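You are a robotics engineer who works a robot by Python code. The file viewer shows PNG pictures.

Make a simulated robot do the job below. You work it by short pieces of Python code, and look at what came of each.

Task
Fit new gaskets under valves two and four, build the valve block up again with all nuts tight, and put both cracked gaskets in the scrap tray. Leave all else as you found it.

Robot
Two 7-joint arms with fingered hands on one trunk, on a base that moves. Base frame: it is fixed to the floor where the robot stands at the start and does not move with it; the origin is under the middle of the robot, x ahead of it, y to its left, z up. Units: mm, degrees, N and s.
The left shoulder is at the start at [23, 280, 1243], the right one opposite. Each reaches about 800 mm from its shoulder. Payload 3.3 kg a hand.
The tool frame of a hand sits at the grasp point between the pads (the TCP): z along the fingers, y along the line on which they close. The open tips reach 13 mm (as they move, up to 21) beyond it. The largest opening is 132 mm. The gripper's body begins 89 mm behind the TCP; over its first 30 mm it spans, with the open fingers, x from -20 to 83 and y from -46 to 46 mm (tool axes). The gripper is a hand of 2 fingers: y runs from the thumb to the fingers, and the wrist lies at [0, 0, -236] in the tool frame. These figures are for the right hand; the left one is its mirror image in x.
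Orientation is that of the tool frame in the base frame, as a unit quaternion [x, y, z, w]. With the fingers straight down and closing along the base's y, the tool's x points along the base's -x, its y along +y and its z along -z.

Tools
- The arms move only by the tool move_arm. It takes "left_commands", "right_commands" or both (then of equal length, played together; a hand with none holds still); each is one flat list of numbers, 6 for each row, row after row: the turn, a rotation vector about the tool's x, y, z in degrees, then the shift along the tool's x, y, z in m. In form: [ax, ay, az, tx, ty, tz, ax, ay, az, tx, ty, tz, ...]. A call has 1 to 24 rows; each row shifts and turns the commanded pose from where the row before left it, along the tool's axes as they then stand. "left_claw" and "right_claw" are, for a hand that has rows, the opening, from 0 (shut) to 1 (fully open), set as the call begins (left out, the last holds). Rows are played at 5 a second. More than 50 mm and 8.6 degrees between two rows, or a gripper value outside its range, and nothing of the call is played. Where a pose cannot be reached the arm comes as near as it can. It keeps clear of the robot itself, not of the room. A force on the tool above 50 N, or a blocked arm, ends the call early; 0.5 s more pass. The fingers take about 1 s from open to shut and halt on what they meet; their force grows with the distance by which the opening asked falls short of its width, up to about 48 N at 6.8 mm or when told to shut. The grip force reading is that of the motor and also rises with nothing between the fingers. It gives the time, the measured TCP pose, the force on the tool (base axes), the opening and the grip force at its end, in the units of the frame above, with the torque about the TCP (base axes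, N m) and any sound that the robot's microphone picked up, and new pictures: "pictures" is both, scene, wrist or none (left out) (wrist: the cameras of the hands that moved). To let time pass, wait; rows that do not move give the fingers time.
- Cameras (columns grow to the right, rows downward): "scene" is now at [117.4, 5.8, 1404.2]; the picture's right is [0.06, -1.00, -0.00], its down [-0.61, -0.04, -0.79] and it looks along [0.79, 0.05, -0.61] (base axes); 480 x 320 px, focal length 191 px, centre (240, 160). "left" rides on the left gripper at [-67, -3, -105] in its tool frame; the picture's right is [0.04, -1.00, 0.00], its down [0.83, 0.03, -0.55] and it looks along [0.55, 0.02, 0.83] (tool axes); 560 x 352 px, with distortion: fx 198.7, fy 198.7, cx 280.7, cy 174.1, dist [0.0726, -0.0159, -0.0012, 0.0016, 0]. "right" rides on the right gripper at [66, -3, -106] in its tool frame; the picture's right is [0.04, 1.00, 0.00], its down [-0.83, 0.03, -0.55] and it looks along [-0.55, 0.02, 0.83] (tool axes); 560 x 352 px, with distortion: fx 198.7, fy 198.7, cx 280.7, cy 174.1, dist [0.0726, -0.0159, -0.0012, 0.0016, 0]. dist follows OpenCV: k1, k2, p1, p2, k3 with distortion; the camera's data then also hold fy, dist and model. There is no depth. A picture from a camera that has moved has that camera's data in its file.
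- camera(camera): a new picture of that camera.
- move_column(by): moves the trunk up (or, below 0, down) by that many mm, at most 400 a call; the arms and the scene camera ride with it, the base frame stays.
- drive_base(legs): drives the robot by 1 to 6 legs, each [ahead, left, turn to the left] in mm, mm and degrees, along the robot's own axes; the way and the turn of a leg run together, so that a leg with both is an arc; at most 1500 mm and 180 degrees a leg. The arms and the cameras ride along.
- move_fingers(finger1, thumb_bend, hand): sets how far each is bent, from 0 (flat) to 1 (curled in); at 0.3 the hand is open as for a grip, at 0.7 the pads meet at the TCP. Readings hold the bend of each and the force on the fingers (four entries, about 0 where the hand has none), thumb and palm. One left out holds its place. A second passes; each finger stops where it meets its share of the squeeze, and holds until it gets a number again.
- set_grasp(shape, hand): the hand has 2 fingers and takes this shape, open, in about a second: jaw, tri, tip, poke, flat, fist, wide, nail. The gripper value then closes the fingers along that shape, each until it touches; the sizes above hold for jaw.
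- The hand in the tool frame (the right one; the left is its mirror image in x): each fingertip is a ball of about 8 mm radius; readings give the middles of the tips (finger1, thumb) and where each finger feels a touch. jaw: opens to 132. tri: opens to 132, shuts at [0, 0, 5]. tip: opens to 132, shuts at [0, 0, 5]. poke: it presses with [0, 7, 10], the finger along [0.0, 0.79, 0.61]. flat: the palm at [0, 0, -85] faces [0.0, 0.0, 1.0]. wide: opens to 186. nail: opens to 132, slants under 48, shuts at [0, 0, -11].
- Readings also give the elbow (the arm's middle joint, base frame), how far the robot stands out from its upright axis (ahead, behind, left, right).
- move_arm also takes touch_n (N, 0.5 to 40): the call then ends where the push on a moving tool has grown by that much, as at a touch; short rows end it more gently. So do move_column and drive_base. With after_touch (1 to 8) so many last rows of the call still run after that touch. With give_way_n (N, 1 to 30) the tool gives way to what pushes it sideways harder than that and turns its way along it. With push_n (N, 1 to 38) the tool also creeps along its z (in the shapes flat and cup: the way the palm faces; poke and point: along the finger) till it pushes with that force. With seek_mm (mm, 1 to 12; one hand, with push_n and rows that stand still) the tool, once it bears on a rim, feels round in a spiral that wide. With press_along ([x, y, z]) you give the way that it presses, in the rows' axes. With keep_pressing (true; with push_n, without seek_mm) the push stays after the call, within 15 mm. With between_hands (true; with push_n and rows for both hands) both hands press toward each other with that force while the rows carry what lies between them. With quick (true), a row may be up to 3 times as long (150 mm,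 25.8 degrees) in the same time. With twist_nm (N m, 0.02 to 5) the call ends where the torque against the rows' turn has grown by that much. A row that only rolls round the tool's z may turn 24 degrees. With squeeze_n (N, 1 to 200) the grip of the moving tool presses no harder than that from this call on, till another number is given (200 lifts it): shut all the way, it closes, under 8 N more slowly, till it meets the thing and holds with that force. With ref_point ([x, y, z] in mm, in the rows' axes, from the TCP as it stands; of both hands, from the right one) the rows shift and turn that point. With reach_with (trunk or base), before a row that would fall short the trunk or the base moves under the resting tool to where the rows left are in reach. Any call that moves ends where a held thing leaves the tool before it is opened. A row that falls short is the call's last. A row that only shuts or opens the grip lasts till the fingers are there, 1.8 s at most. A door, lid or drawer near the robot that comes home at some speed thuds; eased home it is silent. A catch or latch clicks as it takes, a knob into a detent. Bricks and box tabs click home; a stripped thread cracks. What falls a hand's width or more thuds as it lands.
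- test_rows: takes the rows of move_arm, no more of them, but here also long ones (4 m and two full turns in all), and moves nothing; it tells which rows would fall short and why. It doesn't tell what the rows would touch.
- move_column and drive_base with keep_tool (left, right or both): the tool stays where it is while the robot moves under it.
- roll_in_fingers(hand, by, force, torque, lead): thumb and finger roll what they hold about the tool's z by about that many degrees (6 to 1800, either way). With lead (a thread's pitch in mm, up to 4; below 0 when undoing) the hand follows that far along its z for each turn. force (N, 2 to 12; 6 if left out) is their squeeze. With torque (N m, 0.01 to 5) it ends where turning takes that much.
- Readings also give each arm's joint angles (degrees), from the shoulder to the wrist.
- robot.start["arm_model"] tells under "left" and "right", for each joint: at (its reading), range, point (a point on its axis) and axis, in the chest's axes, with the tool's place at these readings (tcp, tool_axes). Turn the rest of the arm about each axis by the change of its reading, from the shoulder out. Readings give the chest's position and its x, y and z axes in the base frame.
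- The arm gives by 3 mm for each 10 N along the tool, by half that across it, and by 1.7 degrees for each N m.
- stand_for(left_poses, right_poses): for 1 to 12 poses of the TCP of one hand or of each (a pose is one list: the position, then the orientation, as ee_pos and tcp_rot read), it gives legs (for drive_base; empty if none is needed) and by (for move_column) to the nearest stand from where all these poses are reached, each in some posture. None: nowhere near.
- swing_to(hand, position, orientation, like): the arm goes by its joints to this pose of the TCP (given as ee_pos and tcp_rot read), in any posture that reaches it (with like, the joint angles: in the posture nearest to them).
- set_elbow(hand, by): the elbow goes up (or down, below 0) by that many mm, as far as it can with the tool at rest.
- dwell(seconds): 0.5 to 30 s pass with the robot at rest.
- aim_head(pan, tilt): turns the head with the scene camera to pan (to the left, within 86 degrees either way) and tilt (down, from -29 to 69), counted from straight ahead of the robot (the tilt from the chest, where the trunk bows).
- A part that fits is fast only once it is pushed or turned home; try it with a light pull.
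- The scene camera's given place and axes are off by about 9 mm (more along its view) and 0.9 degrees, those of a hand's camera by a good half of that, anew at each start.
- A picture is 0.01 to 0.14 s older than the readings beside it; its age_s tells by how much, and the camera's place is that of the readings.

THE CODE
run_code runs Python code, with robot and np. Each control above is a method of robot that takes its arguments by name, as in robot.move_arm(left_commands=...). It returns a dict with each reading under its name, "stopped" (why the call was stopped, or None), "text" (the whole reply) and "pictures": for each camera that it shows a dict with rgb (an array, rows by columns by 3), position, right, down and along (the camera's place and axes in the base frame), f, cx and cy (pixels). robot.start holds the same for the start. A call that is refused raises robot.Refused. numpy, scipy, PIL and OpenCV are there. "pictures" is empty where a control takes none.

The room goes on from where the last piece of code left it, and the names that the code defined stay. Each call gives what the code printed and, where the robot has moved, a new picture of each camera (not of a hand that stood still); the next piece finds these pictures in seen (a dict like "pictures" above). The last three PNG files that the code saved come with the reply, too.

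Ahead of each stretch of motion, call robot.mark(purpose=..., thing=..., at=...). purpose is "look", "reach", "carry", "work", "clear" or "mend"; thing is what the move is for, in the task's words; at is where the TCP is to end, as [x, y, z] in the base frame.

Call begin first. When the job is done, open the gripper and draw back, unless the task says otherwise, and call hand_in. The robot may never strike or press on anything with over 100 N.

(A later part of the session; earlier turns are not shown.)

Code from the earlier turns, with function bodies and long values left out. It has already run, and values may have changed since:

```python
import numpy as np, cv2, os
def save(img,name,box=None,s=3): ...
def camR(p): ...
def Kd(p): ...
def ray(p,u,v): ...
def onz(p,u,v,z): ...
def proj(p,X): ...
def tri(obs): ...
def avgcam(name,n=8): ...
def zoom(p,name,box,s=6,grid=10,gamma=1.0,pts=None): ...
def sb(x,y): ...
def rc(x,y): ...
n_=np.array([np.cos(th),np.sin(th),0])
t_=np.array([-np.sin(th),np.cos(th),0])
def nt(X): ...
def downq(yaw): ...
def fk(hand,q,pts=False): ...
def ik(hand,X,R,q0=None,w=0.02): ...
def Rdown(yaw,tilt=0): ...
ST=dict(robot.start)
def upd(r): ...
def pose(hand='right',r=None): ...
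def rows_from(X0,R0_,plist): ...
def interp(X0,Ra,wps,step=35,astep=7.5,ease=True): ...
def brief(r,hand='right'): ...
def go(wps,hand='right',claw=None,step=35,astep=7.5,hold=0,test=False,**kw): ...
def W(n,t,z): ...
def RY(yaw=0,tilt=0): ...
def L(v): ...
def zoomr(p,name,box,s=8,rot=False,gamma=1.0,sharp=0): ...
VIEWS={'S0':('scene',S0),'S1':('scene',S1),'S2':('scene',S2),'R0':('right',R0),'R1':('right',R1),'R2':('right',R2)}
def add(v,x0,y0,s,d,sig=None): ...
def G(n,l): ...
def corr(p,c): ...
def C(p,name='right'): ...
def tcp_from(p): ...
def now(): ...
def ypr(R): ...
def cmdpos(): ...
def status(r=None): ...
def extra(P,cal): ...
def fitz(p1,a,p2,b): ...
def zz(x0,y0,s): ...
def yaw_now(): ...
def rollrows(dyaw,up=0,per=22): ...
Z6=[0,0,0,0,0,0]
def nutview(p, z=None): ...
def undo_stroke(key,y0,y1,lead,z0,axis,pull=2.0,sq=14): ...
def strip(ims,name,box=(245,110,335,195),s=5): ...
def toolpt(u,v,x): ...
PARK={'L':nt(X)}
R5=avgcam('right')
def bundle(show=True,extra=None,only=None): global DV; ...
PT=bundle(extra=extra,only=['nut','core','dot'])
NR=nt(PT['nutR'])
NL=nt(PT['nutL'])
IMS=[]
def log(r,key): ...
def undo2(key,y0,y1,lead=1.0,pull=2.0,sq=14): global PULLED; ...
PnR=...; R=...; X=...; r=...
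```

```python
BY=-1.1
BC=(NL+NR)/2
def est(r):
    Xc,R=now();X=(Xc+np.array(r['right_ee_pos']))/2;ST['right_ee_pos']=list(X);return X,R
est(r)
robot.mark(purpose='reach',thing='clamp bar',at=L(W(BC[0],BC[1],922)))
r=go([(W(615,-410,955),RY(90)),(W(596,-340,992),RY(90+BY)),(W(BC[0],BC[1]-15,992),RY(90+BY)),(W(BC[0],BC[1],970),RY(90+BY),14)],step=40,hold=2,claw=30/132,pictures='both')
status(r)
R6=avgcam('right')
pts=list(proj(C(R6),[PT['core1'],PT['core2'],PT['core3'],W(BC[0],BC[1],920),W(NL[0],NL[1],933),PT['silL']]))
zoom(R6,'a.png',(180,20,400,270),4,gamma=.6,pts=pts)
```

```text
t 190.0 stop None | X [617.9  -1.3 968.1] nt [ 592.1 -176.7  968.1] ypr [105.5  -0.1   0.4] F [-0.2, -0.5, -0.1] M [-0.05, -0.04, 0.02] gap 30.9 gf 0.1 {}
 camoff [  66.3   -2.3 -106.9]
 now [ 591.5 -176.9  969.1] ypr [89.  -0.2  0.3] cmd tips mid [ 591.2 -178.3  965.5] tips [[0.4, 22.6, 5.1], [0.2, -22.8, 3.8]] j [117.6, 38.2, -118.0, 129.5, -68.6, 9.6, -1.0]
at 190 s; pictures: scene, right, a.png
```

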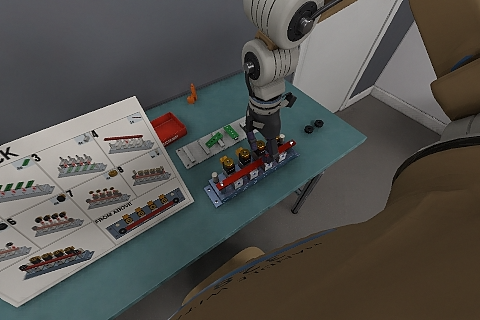

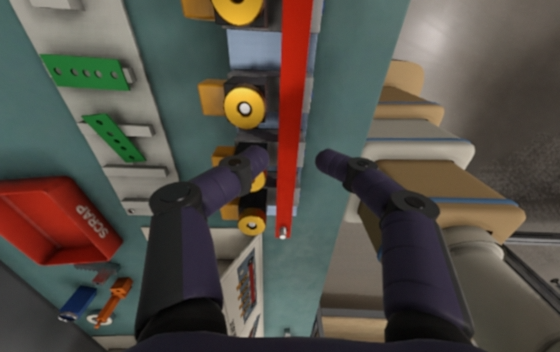

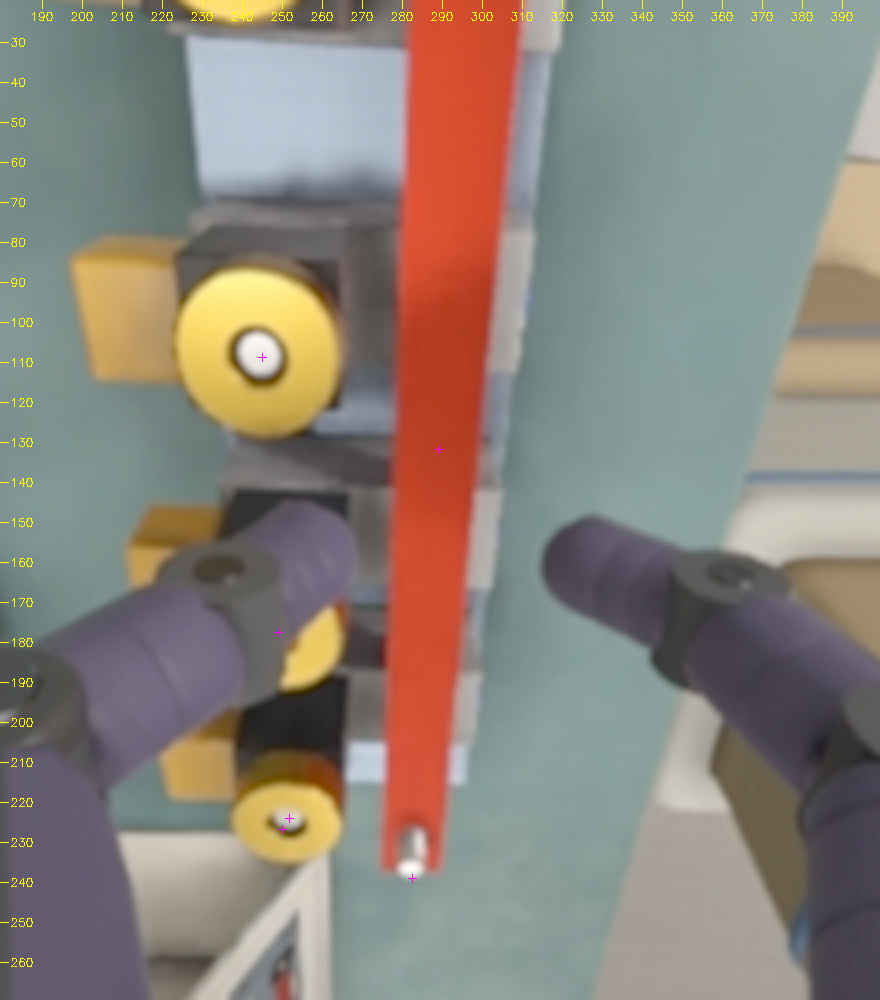

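```python
VIEWS['R6']=('right',R6)
add('R6',180,20,4,dict(core3=(258,354),core1=(288,818)))
est(r)
r=go([(W(BC[0],BC[1],945),RY(90+BY),12),(W(BC[0],BC[1],921.5),RY(90+BY),6)],hold=1,touch_n=4)
status(r)
if not r['stopped']:
    r=upd(robot.move_arm(right_commands=Z6,right_claw=0.0,squeeze_n=20,pictures='wrist'));brief(r);print(r['right_touch'],r['right_mean force'],r['right_fingertips'],r['right_finger forces'])
PB0=avgcam('right');zoom(PB0,'a.png',(180,20,400,300),4,gamma=.6)
```

```text
t 192.2 stop None | X [617.1  -2.8 922.2] nt [ 590.9 -178.   922.2] ypr [105.4   0.2   0. ] F [0.5, -0.3, -0.5] M [0.01, -0.01, -0.01] gap 30.9 gf 0.1 {}
 now [ 589.3 -179.1  924.3] ypr [89.   0.1  0.1] cmd tips mid [ 590.5 -179.1  918.5] tips [[0.4, 22.6, 5.1], [0.2, -22.8, 3.8]] j [111.0, 36.8, -122.2, 127.6, -65.0, 1.1, -2.5]
t 193.5 stop None | X [617.3  -2.6 922.1] nt [ 591.1 -177.8  922.1] ypr [105.4   0.2   0. ] F [-0.6, 0.2, -0.1] M [-0.01, 0.02, -0.05] gap 13.0 gf 19.6 {}
[[0.1, 9.1, 4.7], [0.6, -8.7, 3.5]] [0.13, -0.06, 0.23] [[0.4, 13.1, 4.1], [0.0, -13.5, 3.8]] [11.8, 0.0, 0.1, 0.0, 12.2, 0.1]
at 194 s; pictures: scene, right, a.png
```

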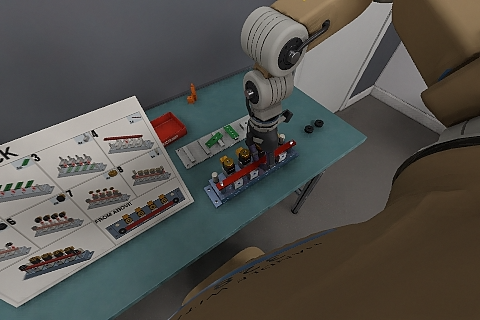

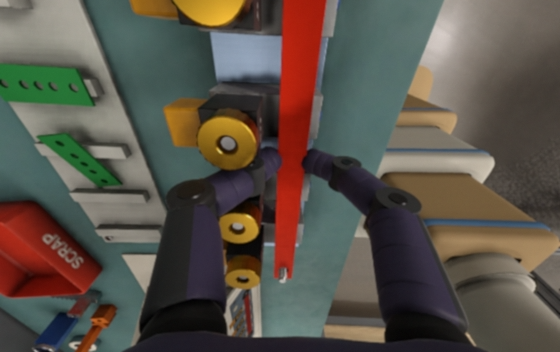

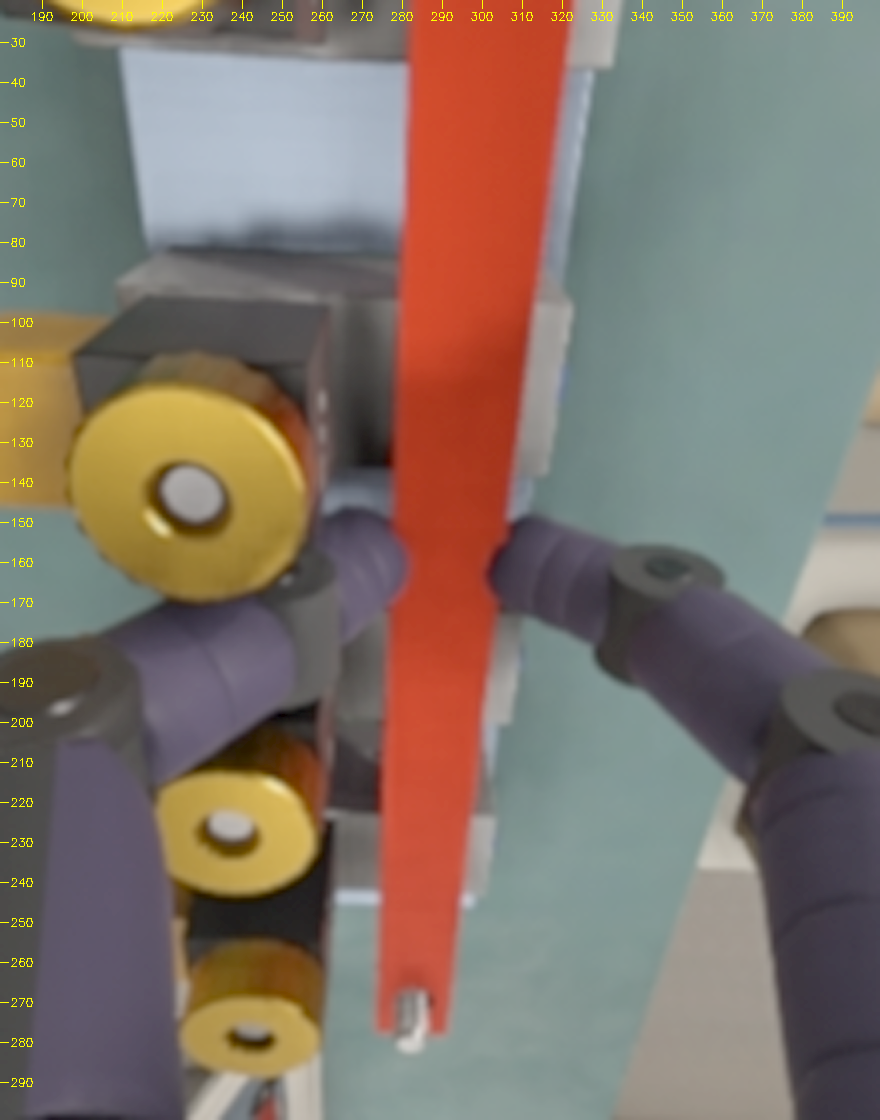

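```python
X,R=pose('right',r);ST['right_ee_pos']=list(X);BARGRIP=(X.copy(),R.copy())
robot.mark(purpose='carry',thing='clamp bar',at=L(W(624.5,-463,875)))
r=go([(X+[0,0,20],R,4),(X+[0,0,62],R,11)],touch_n=8,hold=1,pictures='both');print(r['right_touch'],r.get('right_mean force'))
PB1=avgcam('right');zoom(PB1,'a.png',(180,20,400,300),4,gamma=.6)
S=avgcam('scene');zoom(S,'b.png',(190,90,350,220),7,gamma=.7)
```

```text
t 196.6 stop None | X [617.3  -3.  985. ] nt [ 591.  -178.2  985. ] ypr [105.4   0.1  -0.1] F [-0.4, -0.2, -0.9] M [-0.01, -0.03, 0.01] gap 12.2 gf 20.5 {}
[[0.0, 9.0, 5.6], [0.1, -8.6, 3.8]] None
at 197 s; pictures: scene, right, a.png, b.png
```

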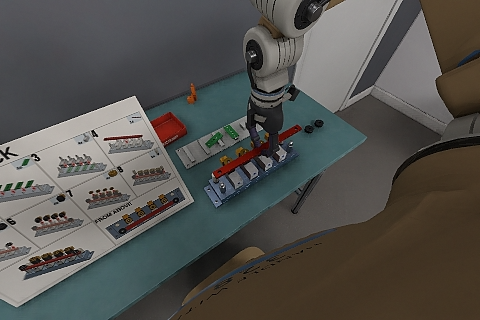

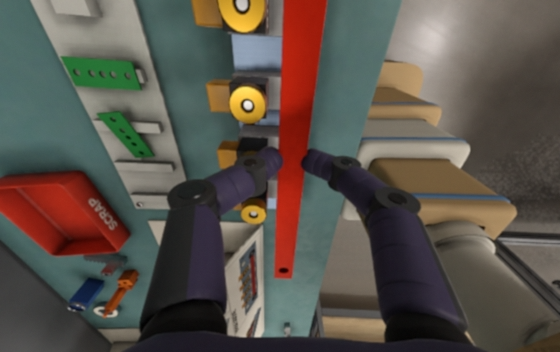

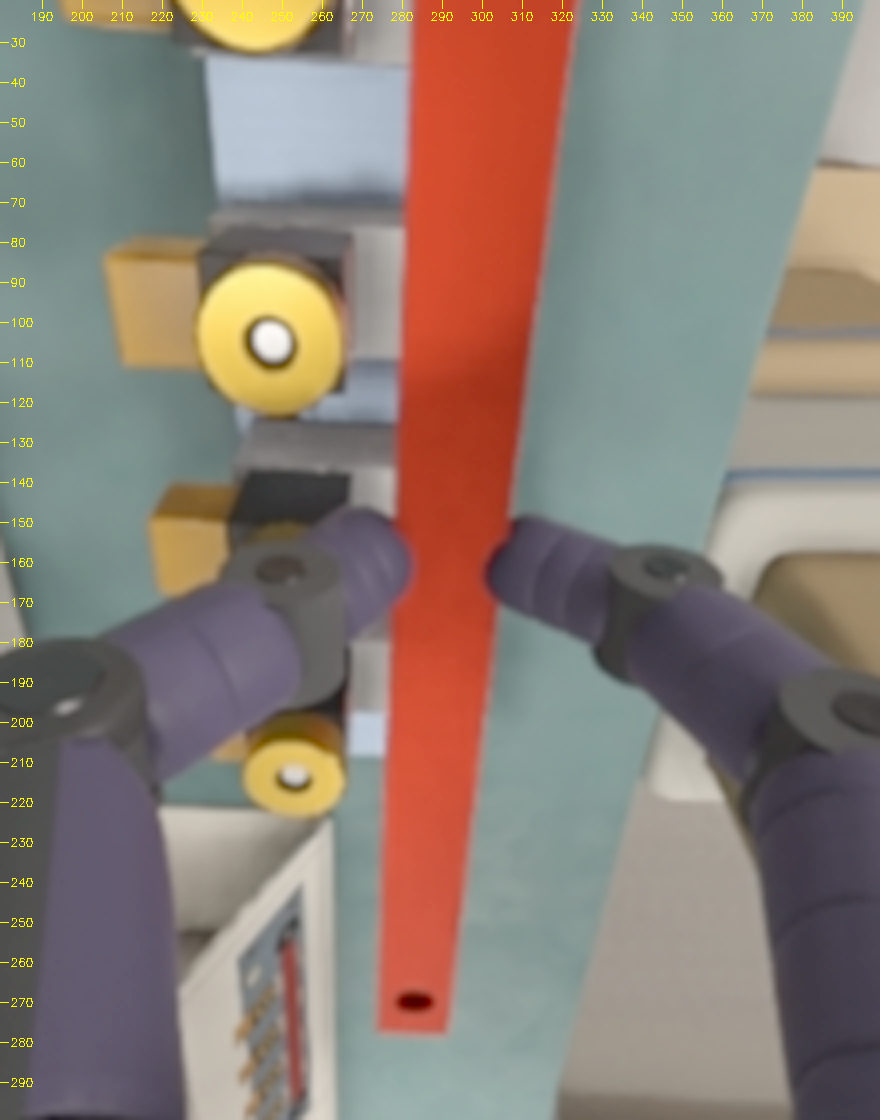

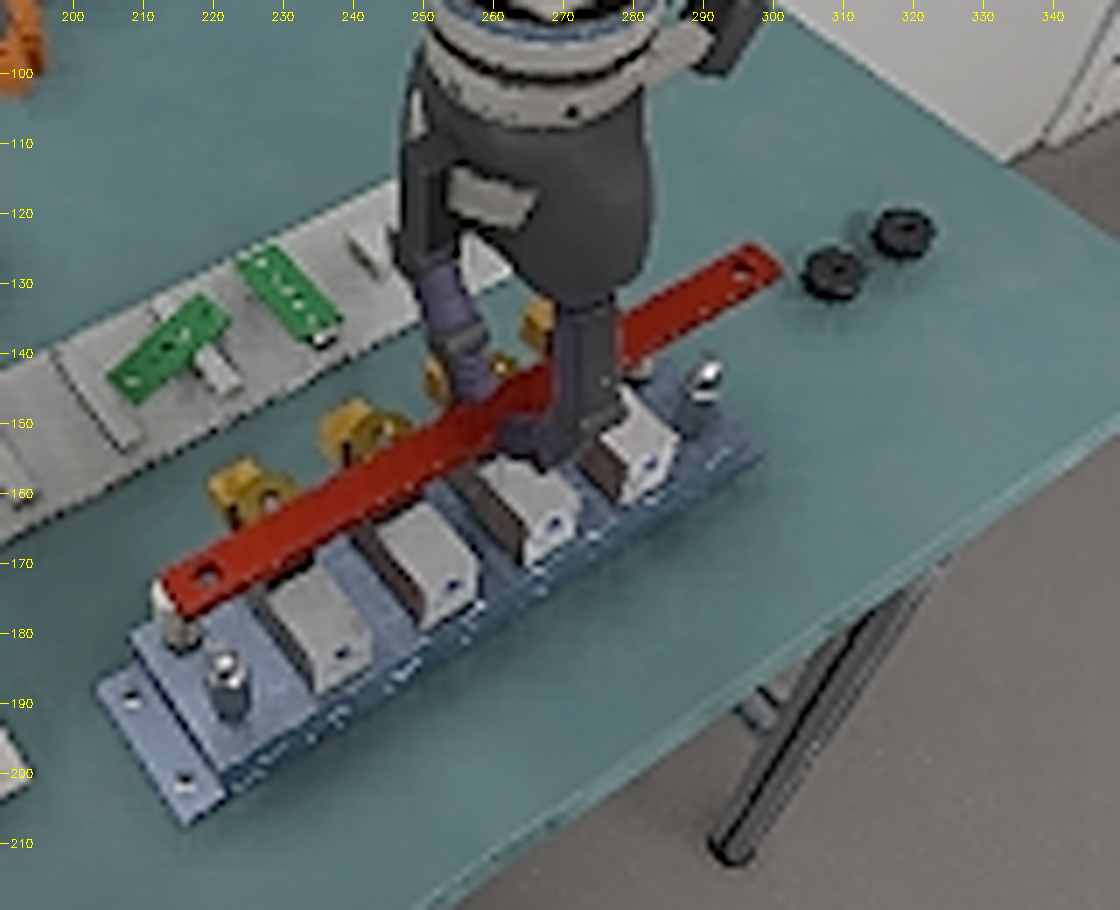

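```python
zp=zz(200,40,5)
for z in (861,866):
    a=nt(onz(C(PnR),*zp(450,507),z));b=nt(onz(C(PnR),*zp(486,127),z))
    print(z,a,b,np.linalg.norm(onz(C(PnR),*zp(352,505),z)-onz(C(PnR),*zp(547,492),z)))
print(PARK)
zs=zz(190,90,7)
print(nt(onz(C(S,'scene'),*zs(836,268),865)),nt(onz(C(S,'scene'),*zs(905,228),865)))
BP=np.array([624.8,-464,0])
r=go([(W(600,-300,988),RY(90)),(W(622,-450,975),RY(90)),(W(BP[0],BP[1],950),RY(90)),(W(BP[0],BP[1],892),RY(90),20)],step=40,hold=2,pictures='both')
status(r)
p=avgcam('right');zoom(p,'a.png',(180,20,400,300),4,gamma=.6)
```

```text
861 [ 624.7 -434.5  861. ] [ 623.4 -487.4  861. ] 31.323906365902317
866 [ 624.9 -436.7  866. ] [ 623.7 -487.9  866. ] 30.272481233391044
{'L': array([ 624.1, -487.2,  866. ]), 'R': array([ 625.8, -438.7,  865.6])}
[ 626.5 -439.   865. ] [ 625.3 -488.8  865. ]
t 199.6 stop None | X [ 732.2 -270.6  894.4] nt [ 625.2 -467.4  894.4] ypr [106.6   0.1   0.3] F [0.6, -0.1, -0.2] M [0.0, 0.01, -0.02] gap 12.2 gf 20.0 {}
 camoff [  65.9   -2.  -105.3]
 now [ 624.5 -467.1  893.8] ypr [90.   0.   0.2] cmd tips mid [ 624.  -465.4  887.5] tips [[0.4, 13.1, 4.1], [0.3, -12.4, 4.5]] j [111.2, 69.1, -131.1, 84.6, -68.9, 9.0, -75.3]
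at 200 s; pictures: scene, right, a.png
```

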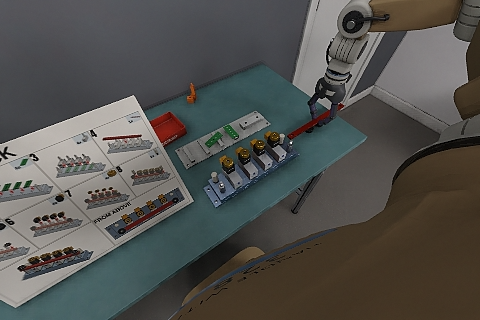

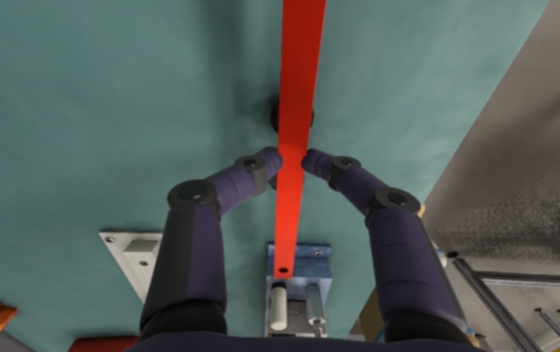

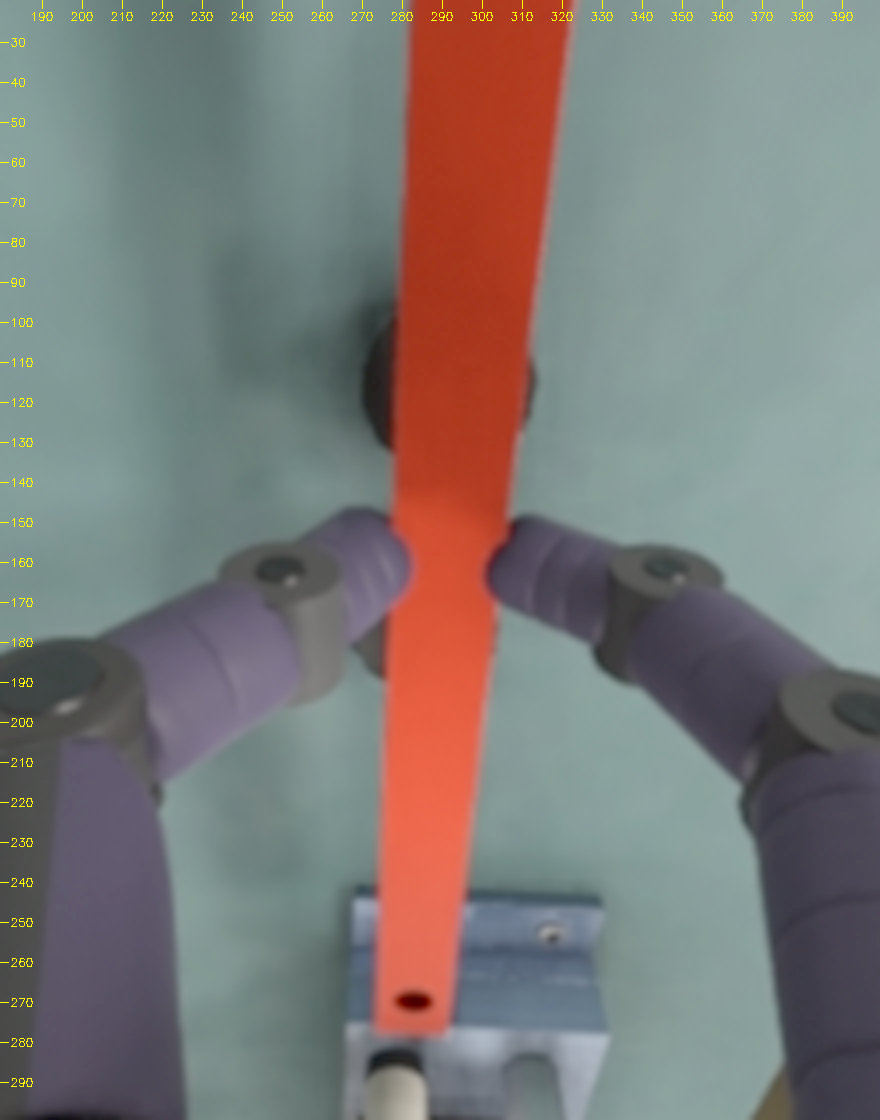

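```python
z5=zz(220,70,6);print('manifold end',[nt(onz(C(R5),*z5(315,165),z)) for z in (878,884)])
est(r)
r=go([(W(624.5,-463.5,880),RY(90),5),(W(624.5,-463.5,866),RY(90),2)],touch_n=3,pictures='wrist')
X,R=est(r);BARPARK=nt(X);print(BARPARK,r['right_touch'])
PB2=avgcam('right')
if r['stopped'] and 869<X[2]<878:
    robot.mark(purpose='clear',thing='clamp bar',at=L(X+[0,0,40]))
    r=upd(robot.move_arm(right_commands=Z6,right_claw=32/132));brief(r)
    r=go([(X+[0,0,40],R)],step=20,pictures='both')
    PB3=avgcam('right');zoom(PB3,'a.png',(180,20,400,300),4,gamma=.6)
```

```text
manifold end [array([ 568.8, -314.8,  878. ]), array([ 567.5, -314.5,  884. ])]
t 201.3 stop stopped in row 6 (right hand): the force on the tool changed by as much as was asked; the commanded pose now lies on the row's line, as far along as the tool got | X [ 729.7 -265.5  877.3] nt [ 624.2 -461.8  877.3] ypr [106.6   0.1   0.2] F [0.8, 0.3, -0.3] M [-0.02, -0.01, -0.03] gap 12.2 gf 19.9 {}
[ 624.3 -462.5  876.9] [[0.4, 8.7, 5.3], [0.9, -9.4, 3.7]]
t 202.4 stop None | X [ 729.3 -267.9  877.4] nt [ 623.2 -464.   877.4] ypr [106.6   0.1   0.2] F [0.2, -0.6, 0.3] M [0.0, 0.0, 0.0] gap 32.4 gf 0.1 {}
t 203.3 stop None | X [ 729.5 -262.5  916.9] nt [ 624.9 -458.9  916.9] ypr [106.7   0.    0. ] F [0.6, -0.2, 0.4] M [-0.02, 0.02, 0.0] gap 32.5 gf 0.0 {}
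at 203 s; pictures: scene, right, a.png
```

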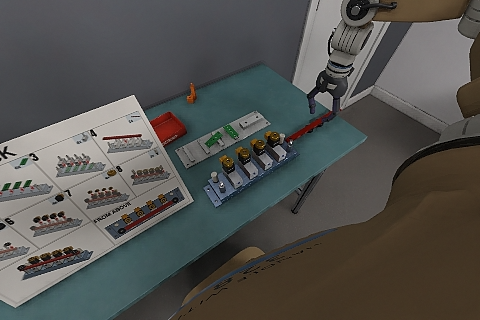

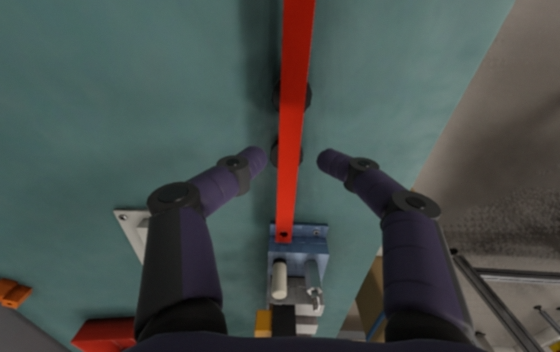

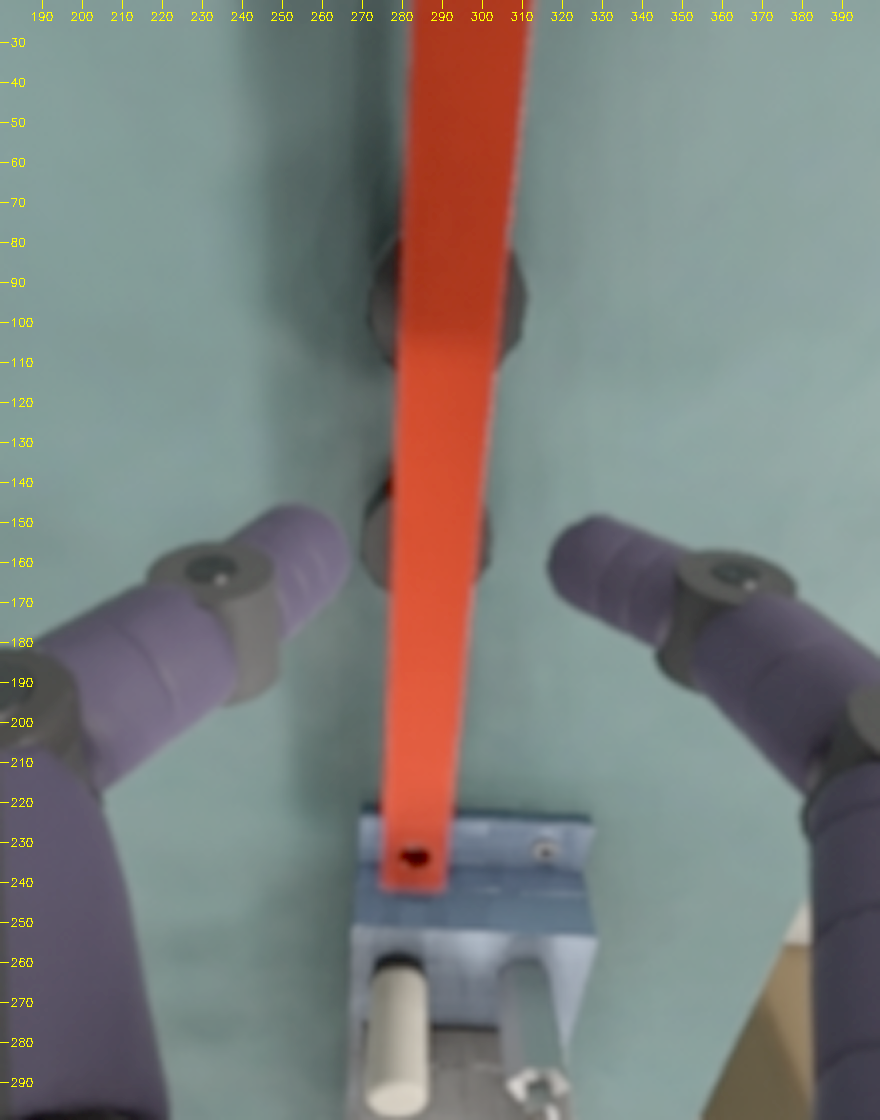

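```python
zoom(PB0,'a.png',(120,0,340,200),6,gamma=.6)
zoom(PB1,'b.png',(170,0,340,240),5,gamma=.6)
zoom(PB3,'c.png',(240,210,350,345),8,gamma=.6)
```

```text
at 203 s; pictures: a.png, b.png, c.png
```

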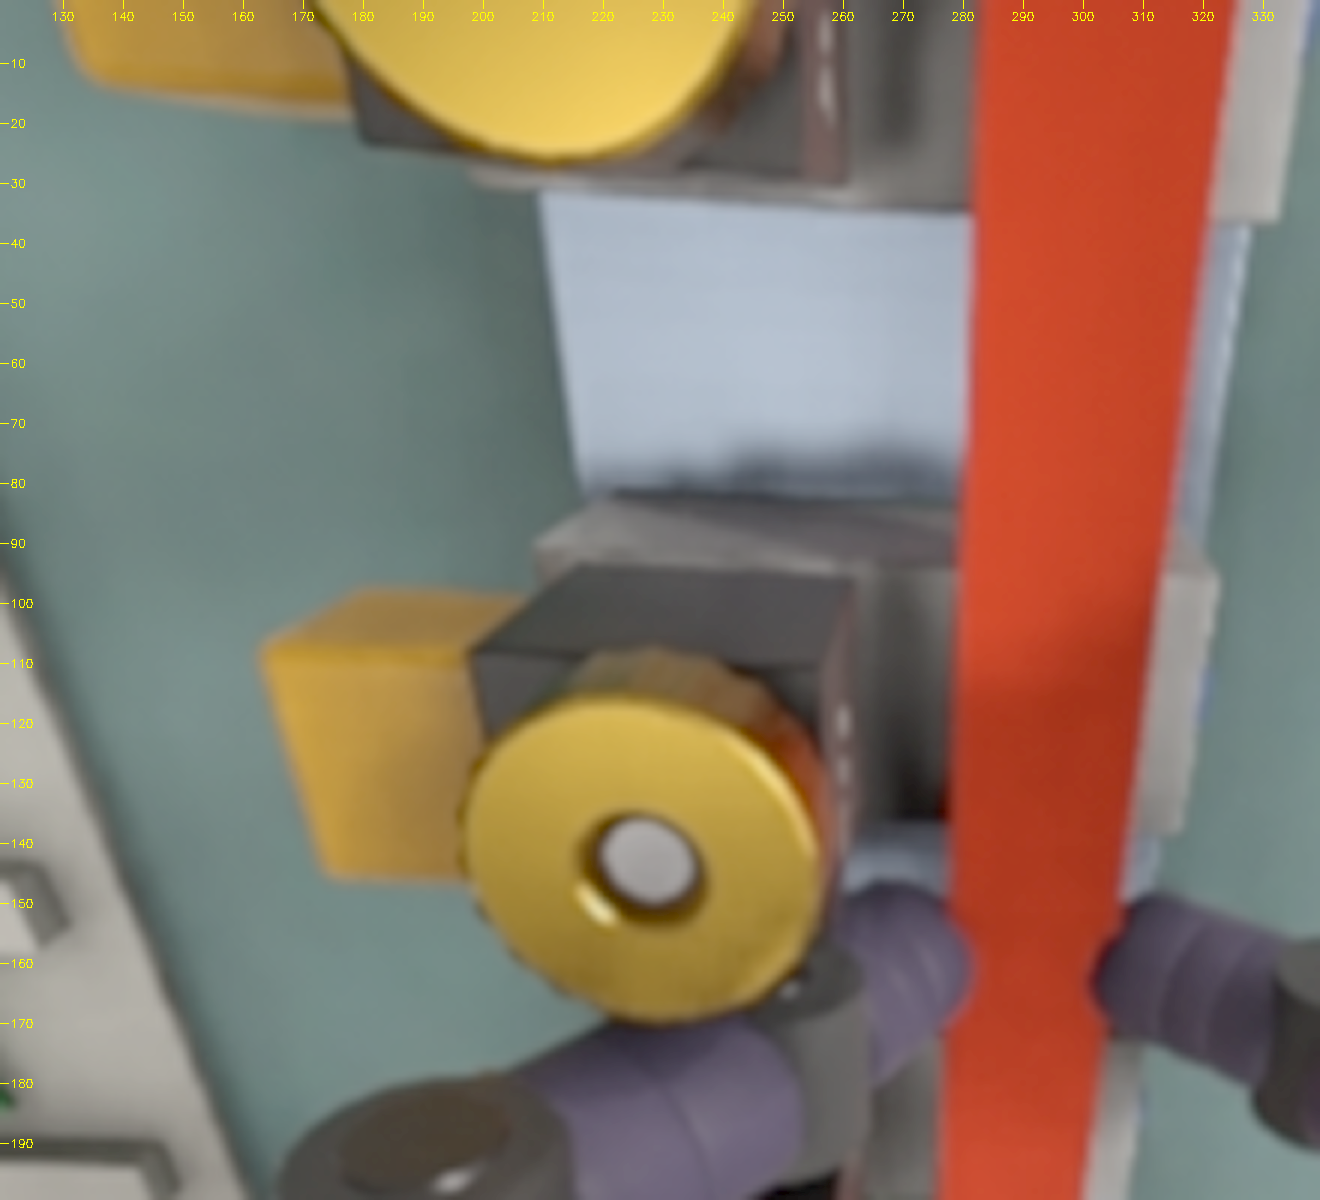

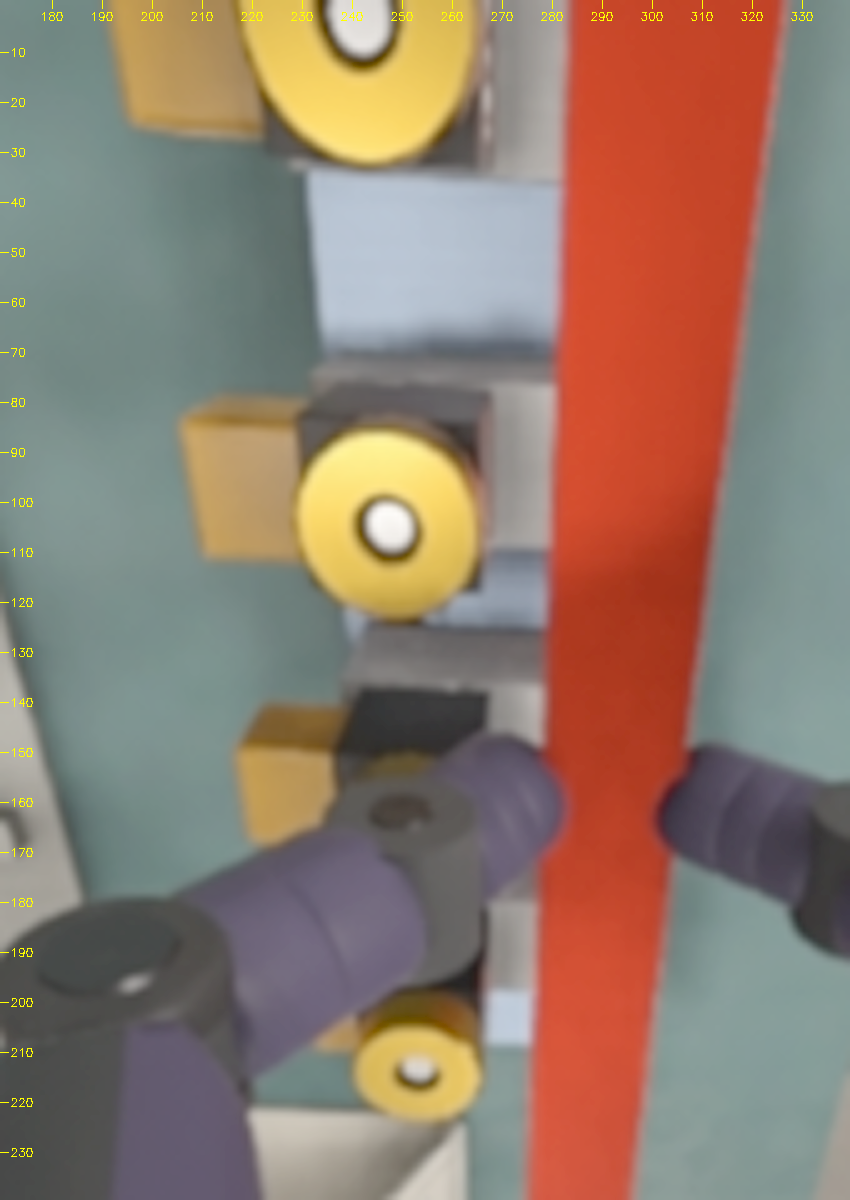

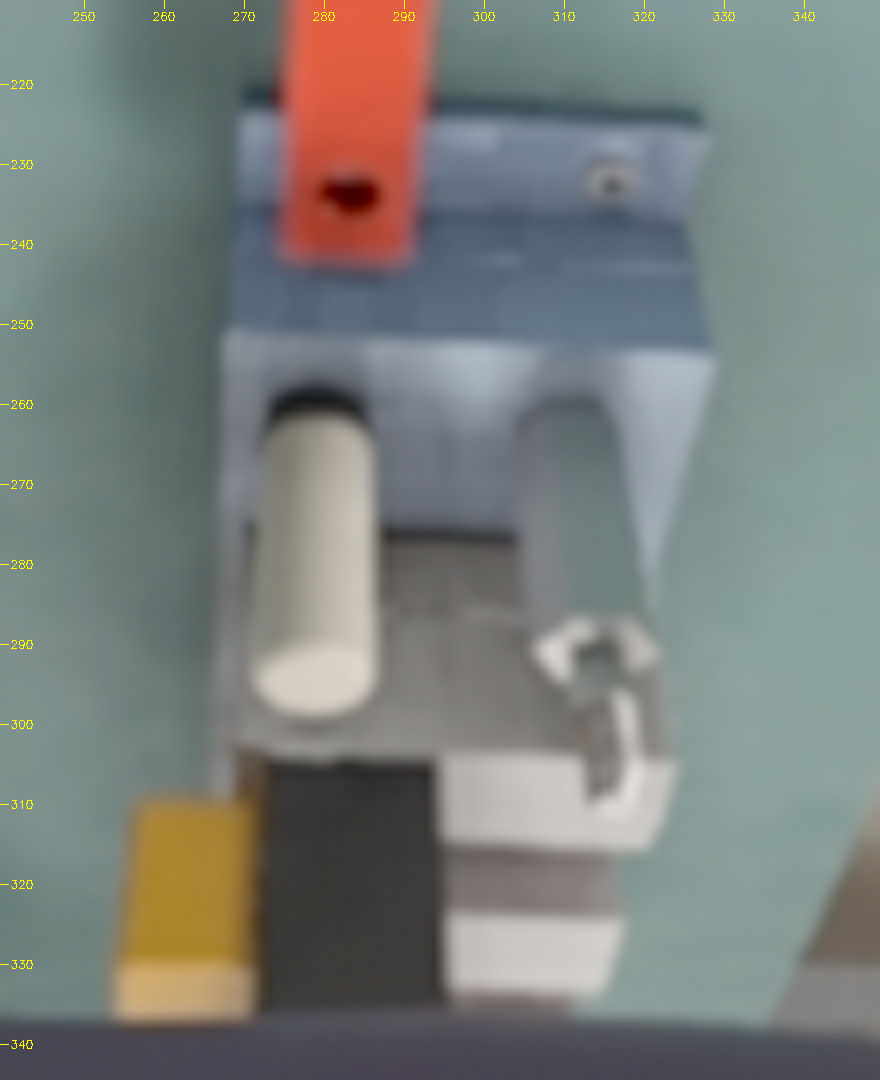

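```python
za=zz(120,0,6);zb=zz(170,0,5);zc=zz(240,210,8)
A,B_,Cc=C(PB0),C(PB1),C(PB3)
for nm,a,b in [('plug top rear -t',(258,652),(178,418)),('plug top rear +t',(325,878),(205,558)),('plug bot rear -t',(360,590),(220,397)),('coil top rear -t',(470,652),(298,415)),('coil bot front -t',(855,578),(490,395)),('core',(650,860),(390,526))]:
    print(nm,fitz(A,za(*a),B_,zb(*b)))
def ont(p,u,v,t):
    o,d=ray(p,u,v);return nt(o+d*(t-o@t_)/(d@t_))
def onn(p,u,v,n):
    o,d=ray(p,u,v);return nt(o+d*(n-o@n_)/(d@n_))
print('valve4 side',[ont(Cc,*zc(*a),-269.3) for a in [(440,538),(440,754),(678,762),(237,748)]])
print('coil4 side',[ont(Cc,*zc(*a),-267.8) for a in [(437,760),(265,760)]],'plug',[ont(Cc,*zc(*a),-265.8) for a in [(135,800),(117,963)]])
print('manifold end',[ont(Cc,*zc(*a),-314.5) for a in [(222,330),(716,356),(690,222)]])
print('stud',[ont(Cc,*zc(*a),-298.3) for a in [(597,655),(612,800)]])
for z in (880,884):print([nt(onz(A,*za(*a),z)) for a in [(540,195),(1248,228),(610,492)]])
```

```text
plug top rear -t (array([ 654.1, -213.9,  933.1]), [0.6, 0.6])
plug top rear +t (array([ 653.6, -194.5,  934.6]), [0.3, 0.3])
plug bot rear -t (array([ 653. , -214.5,  915.8]), [0.3, 0.3])
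coil top rear -t (array([ 635.1, -216. ,  938.6]), [0.5, 0.5])
coil bot front -t (array([ 609.6, -214.1,  901.8]), [0.9, 0.9])
core (array([ 621.2, -203.9,  948.6]), [0.7, 0.7])
valve4 side [array([ 604.9, -269.3,  880.5]), array([ 606.6, -269.3,  911.5]), array([ 572.2, -269.3,  911.2]), array([ 635.9, -269.3,  911.6])]
coil4 side [array([ 606.9, -267.8,  911.6]), array([ 631.8, -267.8,  912.3])] plug [array([ 650.1, -265.8,  916.9]), array([ 650.3, -265.8,  935.4])]
manifold end [array([ 640.6, -314.5,  876.1]), array([ 567.1, -314.5,  877.3]), array([ 566.5, -314.5,  853.2])]
stud [array([ 587.5, -298.3,  911.7]), array([ 588. , -298.3,  928.7])]
[array([ 641.4, -244.2,  880. ]), array([ 569.2, -243.2,  880. ]), array([ 638.7, -217.4,  880. ])]
[array([ 640.3, -244.2,  884. ]), array([ 569.9, -243.2,  884. ]), array([ 637.6, -218.1,  884. ])]
at 203 s; pictures: none, as the robot has not moved
```

```python
CORE={i:nt(PT[f'core{i}']) for i in (1,2,3,4)}
bn=np.array([np.cos(np.radians(BY)),np.sin(np.radians(BY)),0])  # block's depth axis in (n,t)
VG={i:CORE[i]+9.7*bn for i in (2,4)}
est(r)
g=VG[2]
robot.mark(purpose='reach',thing='valve two',at=L(W(g[0],g[1],932)))
r=go([(W(626,-420,965),RY(90)),(W(629,-340,995),RY(90+BY)),(W(g[0],g[1]-20,995),RY(90+BY)),(W(g[0],g[1],975),RY(90+BY),14)],step=42,hold=2,claw=60/132,pictures='both')
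status(r)
R7=avgcam('right')
pts=list(proj(C(R7),[PT['core1'],PT['core2'],PT['core3'],W(g[0],g[1],935),W(g[0]+22.8,g[1],935),W(g[0]-22.8,g[1],939)]))
zoom(R7,'a.png',(190,20,400,250),5,gamma=.6,pts=pts)
```

```text
t 207.1 stop None | X [650.8  34.4 975.9] nt [ 633.8 -151.9  975.9] ypr [105.5   0.1  -0.1] F [-0.1, -0.4, -0.8] M [-0.04, 0.02, 0.02] gap 59.7 gf 0.0 {}
 camoff [  68.1   -2.2 -105.3]
 now [ 633.1 -153.9  975.2] ypr [89.   0.1 -0.1] cmd tips mid [ 632.6 -153.   970. ] tips [[-0.6, 37.9, 5.1], [-0.4, -37.8, 5.1]] j [117.0, 31.4, -116.8, 117.8, -68.8, 13.6, -5.3]
at 207 s; pictures: scene, right, a.png
```

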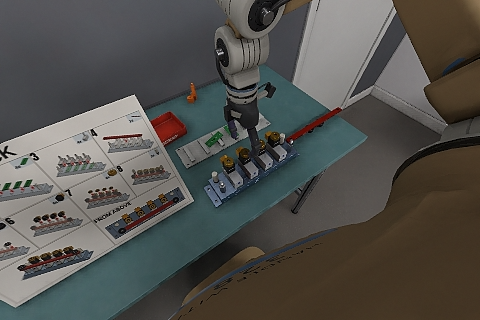

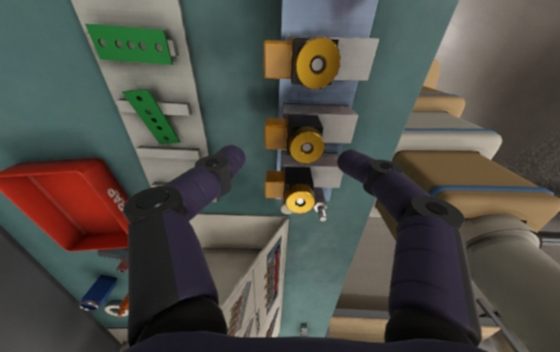

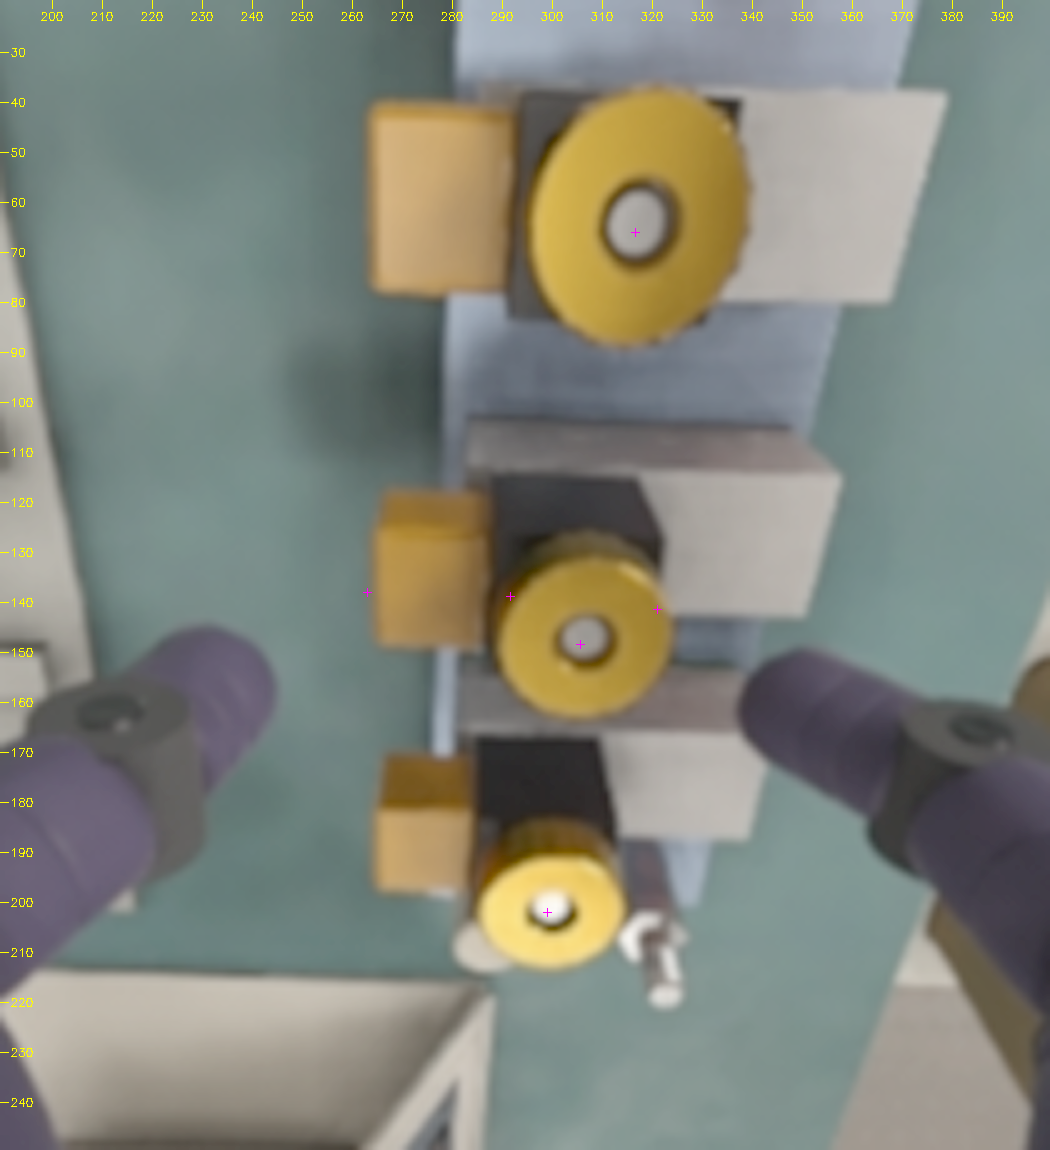

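```python
VIEWS['R7']=('right',R7)
add('R7',190,20,5,dict(core3=(637,222),core2=(584,637),core1=(551,906)))
est(r);VG={i:CORE[i]+9.3*bn for i in (2,4)};g=VG[2]
r=go([(W(g[0],g[1],948),RY(90+BY),14),(W(g[0],g[1],931.5),RY(90+BY),6)],hold=1,touch_n=4)
status(r)
if not r['stopped']:
    r=upd(robot.move_arm(right_commands=Z6,right_claw=0.0,squeeze_n=22,pictures='wrist'));brief(r);print(r['right_touch'],r['right_mean force'],r['right_fingertips'],r['right_finger forces'])
V2a=avgcam('right');zoom(V2a,'a.png',(190,20,420,270),4,gamma=.6)
```

```text
t 209.4 stop None | X [648.1  31.6 931.3] nt [ 630.4 -153.8  931.3] ypr [105.1   0.2   0. ] F [0.8, -0.1, 0.3] M [0.0, -0.03, -0.01] gap 59.7 gf 0.0 {}
 now [ 629.8 -153.8  931.9] ypr [88.5  0.1  0. ] cmd tips mid [ 629.9 -153.2  925.5] tips [[-0.6, 37.9, 5.1], [-0.4, -37.8, 5.1]] j [110.3, 30.8, -118.9, 116.8, -66.2, 6.5, -5.3]
t 211.0 stop None | X [648.   31.5 930.9] nt [ 630.3 -153.8  930.9] ypr [105.    0.2   0. ] F [-0.3, 0.0, 0.7] M [-0.02, 0.0, -0.01] gap 38.3 gf 21.9 {}
[[0.1, 21.2, 5.1], [-0.4, -22.6, 4.3]] [0.37, 0.05, -0.08] [[0.1, 26.1, 5.5], [0.1, -28.4, 3.7]] [19.5, 0.0, 0.1, 0.1, 20.2, 0.1]
at 211 s; pictures: scene, right, a.png
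```

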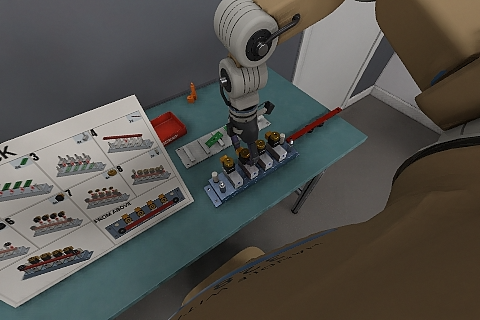

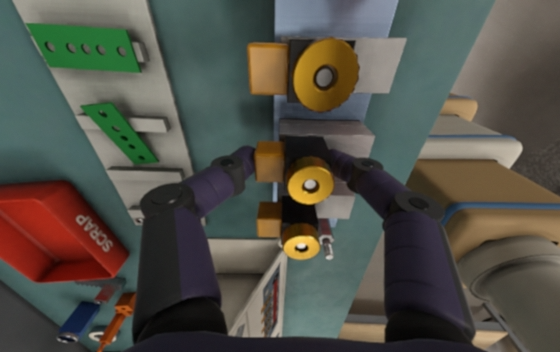

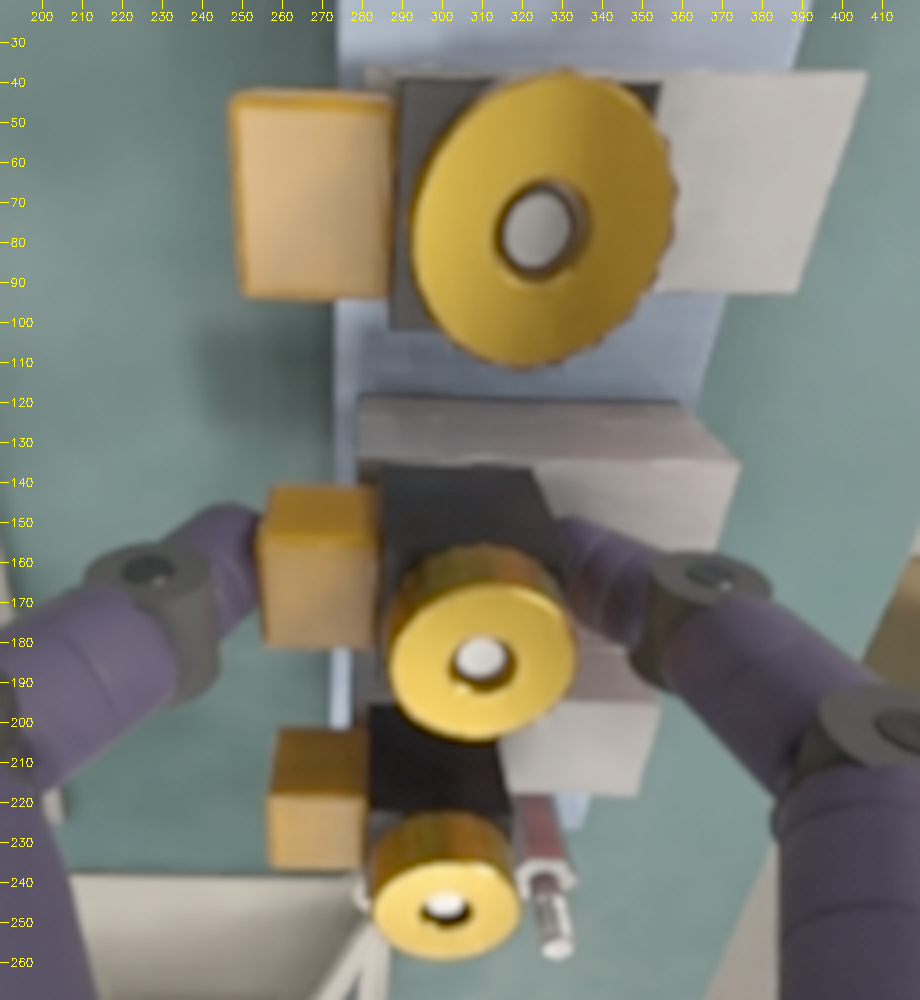

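```python
X,R=est(r);V2GRIP=(X.copy(),R.copy());print(nt(X))
robot.mark(purpose='carry',thing='valve two',at=L(W(712,-400,902)))
r=go([(X+[0,0,15],R,3),(X+[0,0,40],R,12)],touch_n=10,hold=2,pictures='both');print(r['right_touch'],r.get('right_mean force'))
V2b=avgcam('right');zoom(V2b,'a.png',(190,20,420,270),4,gamma=.6)
S=avgcam('scene');zoom(S,'b.png',(190,100,320,220),8,gamma=.7)
```

```text
[ 630.1 -154.3  930.7]
t 213.6 stop None | X [647.4  31.3 969.7] nt [ 629.6 -153.9  969.7] ypr [105.    0.2   0. ] F [0.0, -0.5, -2.2] M [-0.02, -0.05, -0.02] gap 38.2 gf 22.4 {}
[[0.1, 21.2, 5.2], [-0.1, -22.8, 3.9]] [0.39, 0.04, -2.08]
at 214 s; pictures: scene, right, a.png, b.png
```

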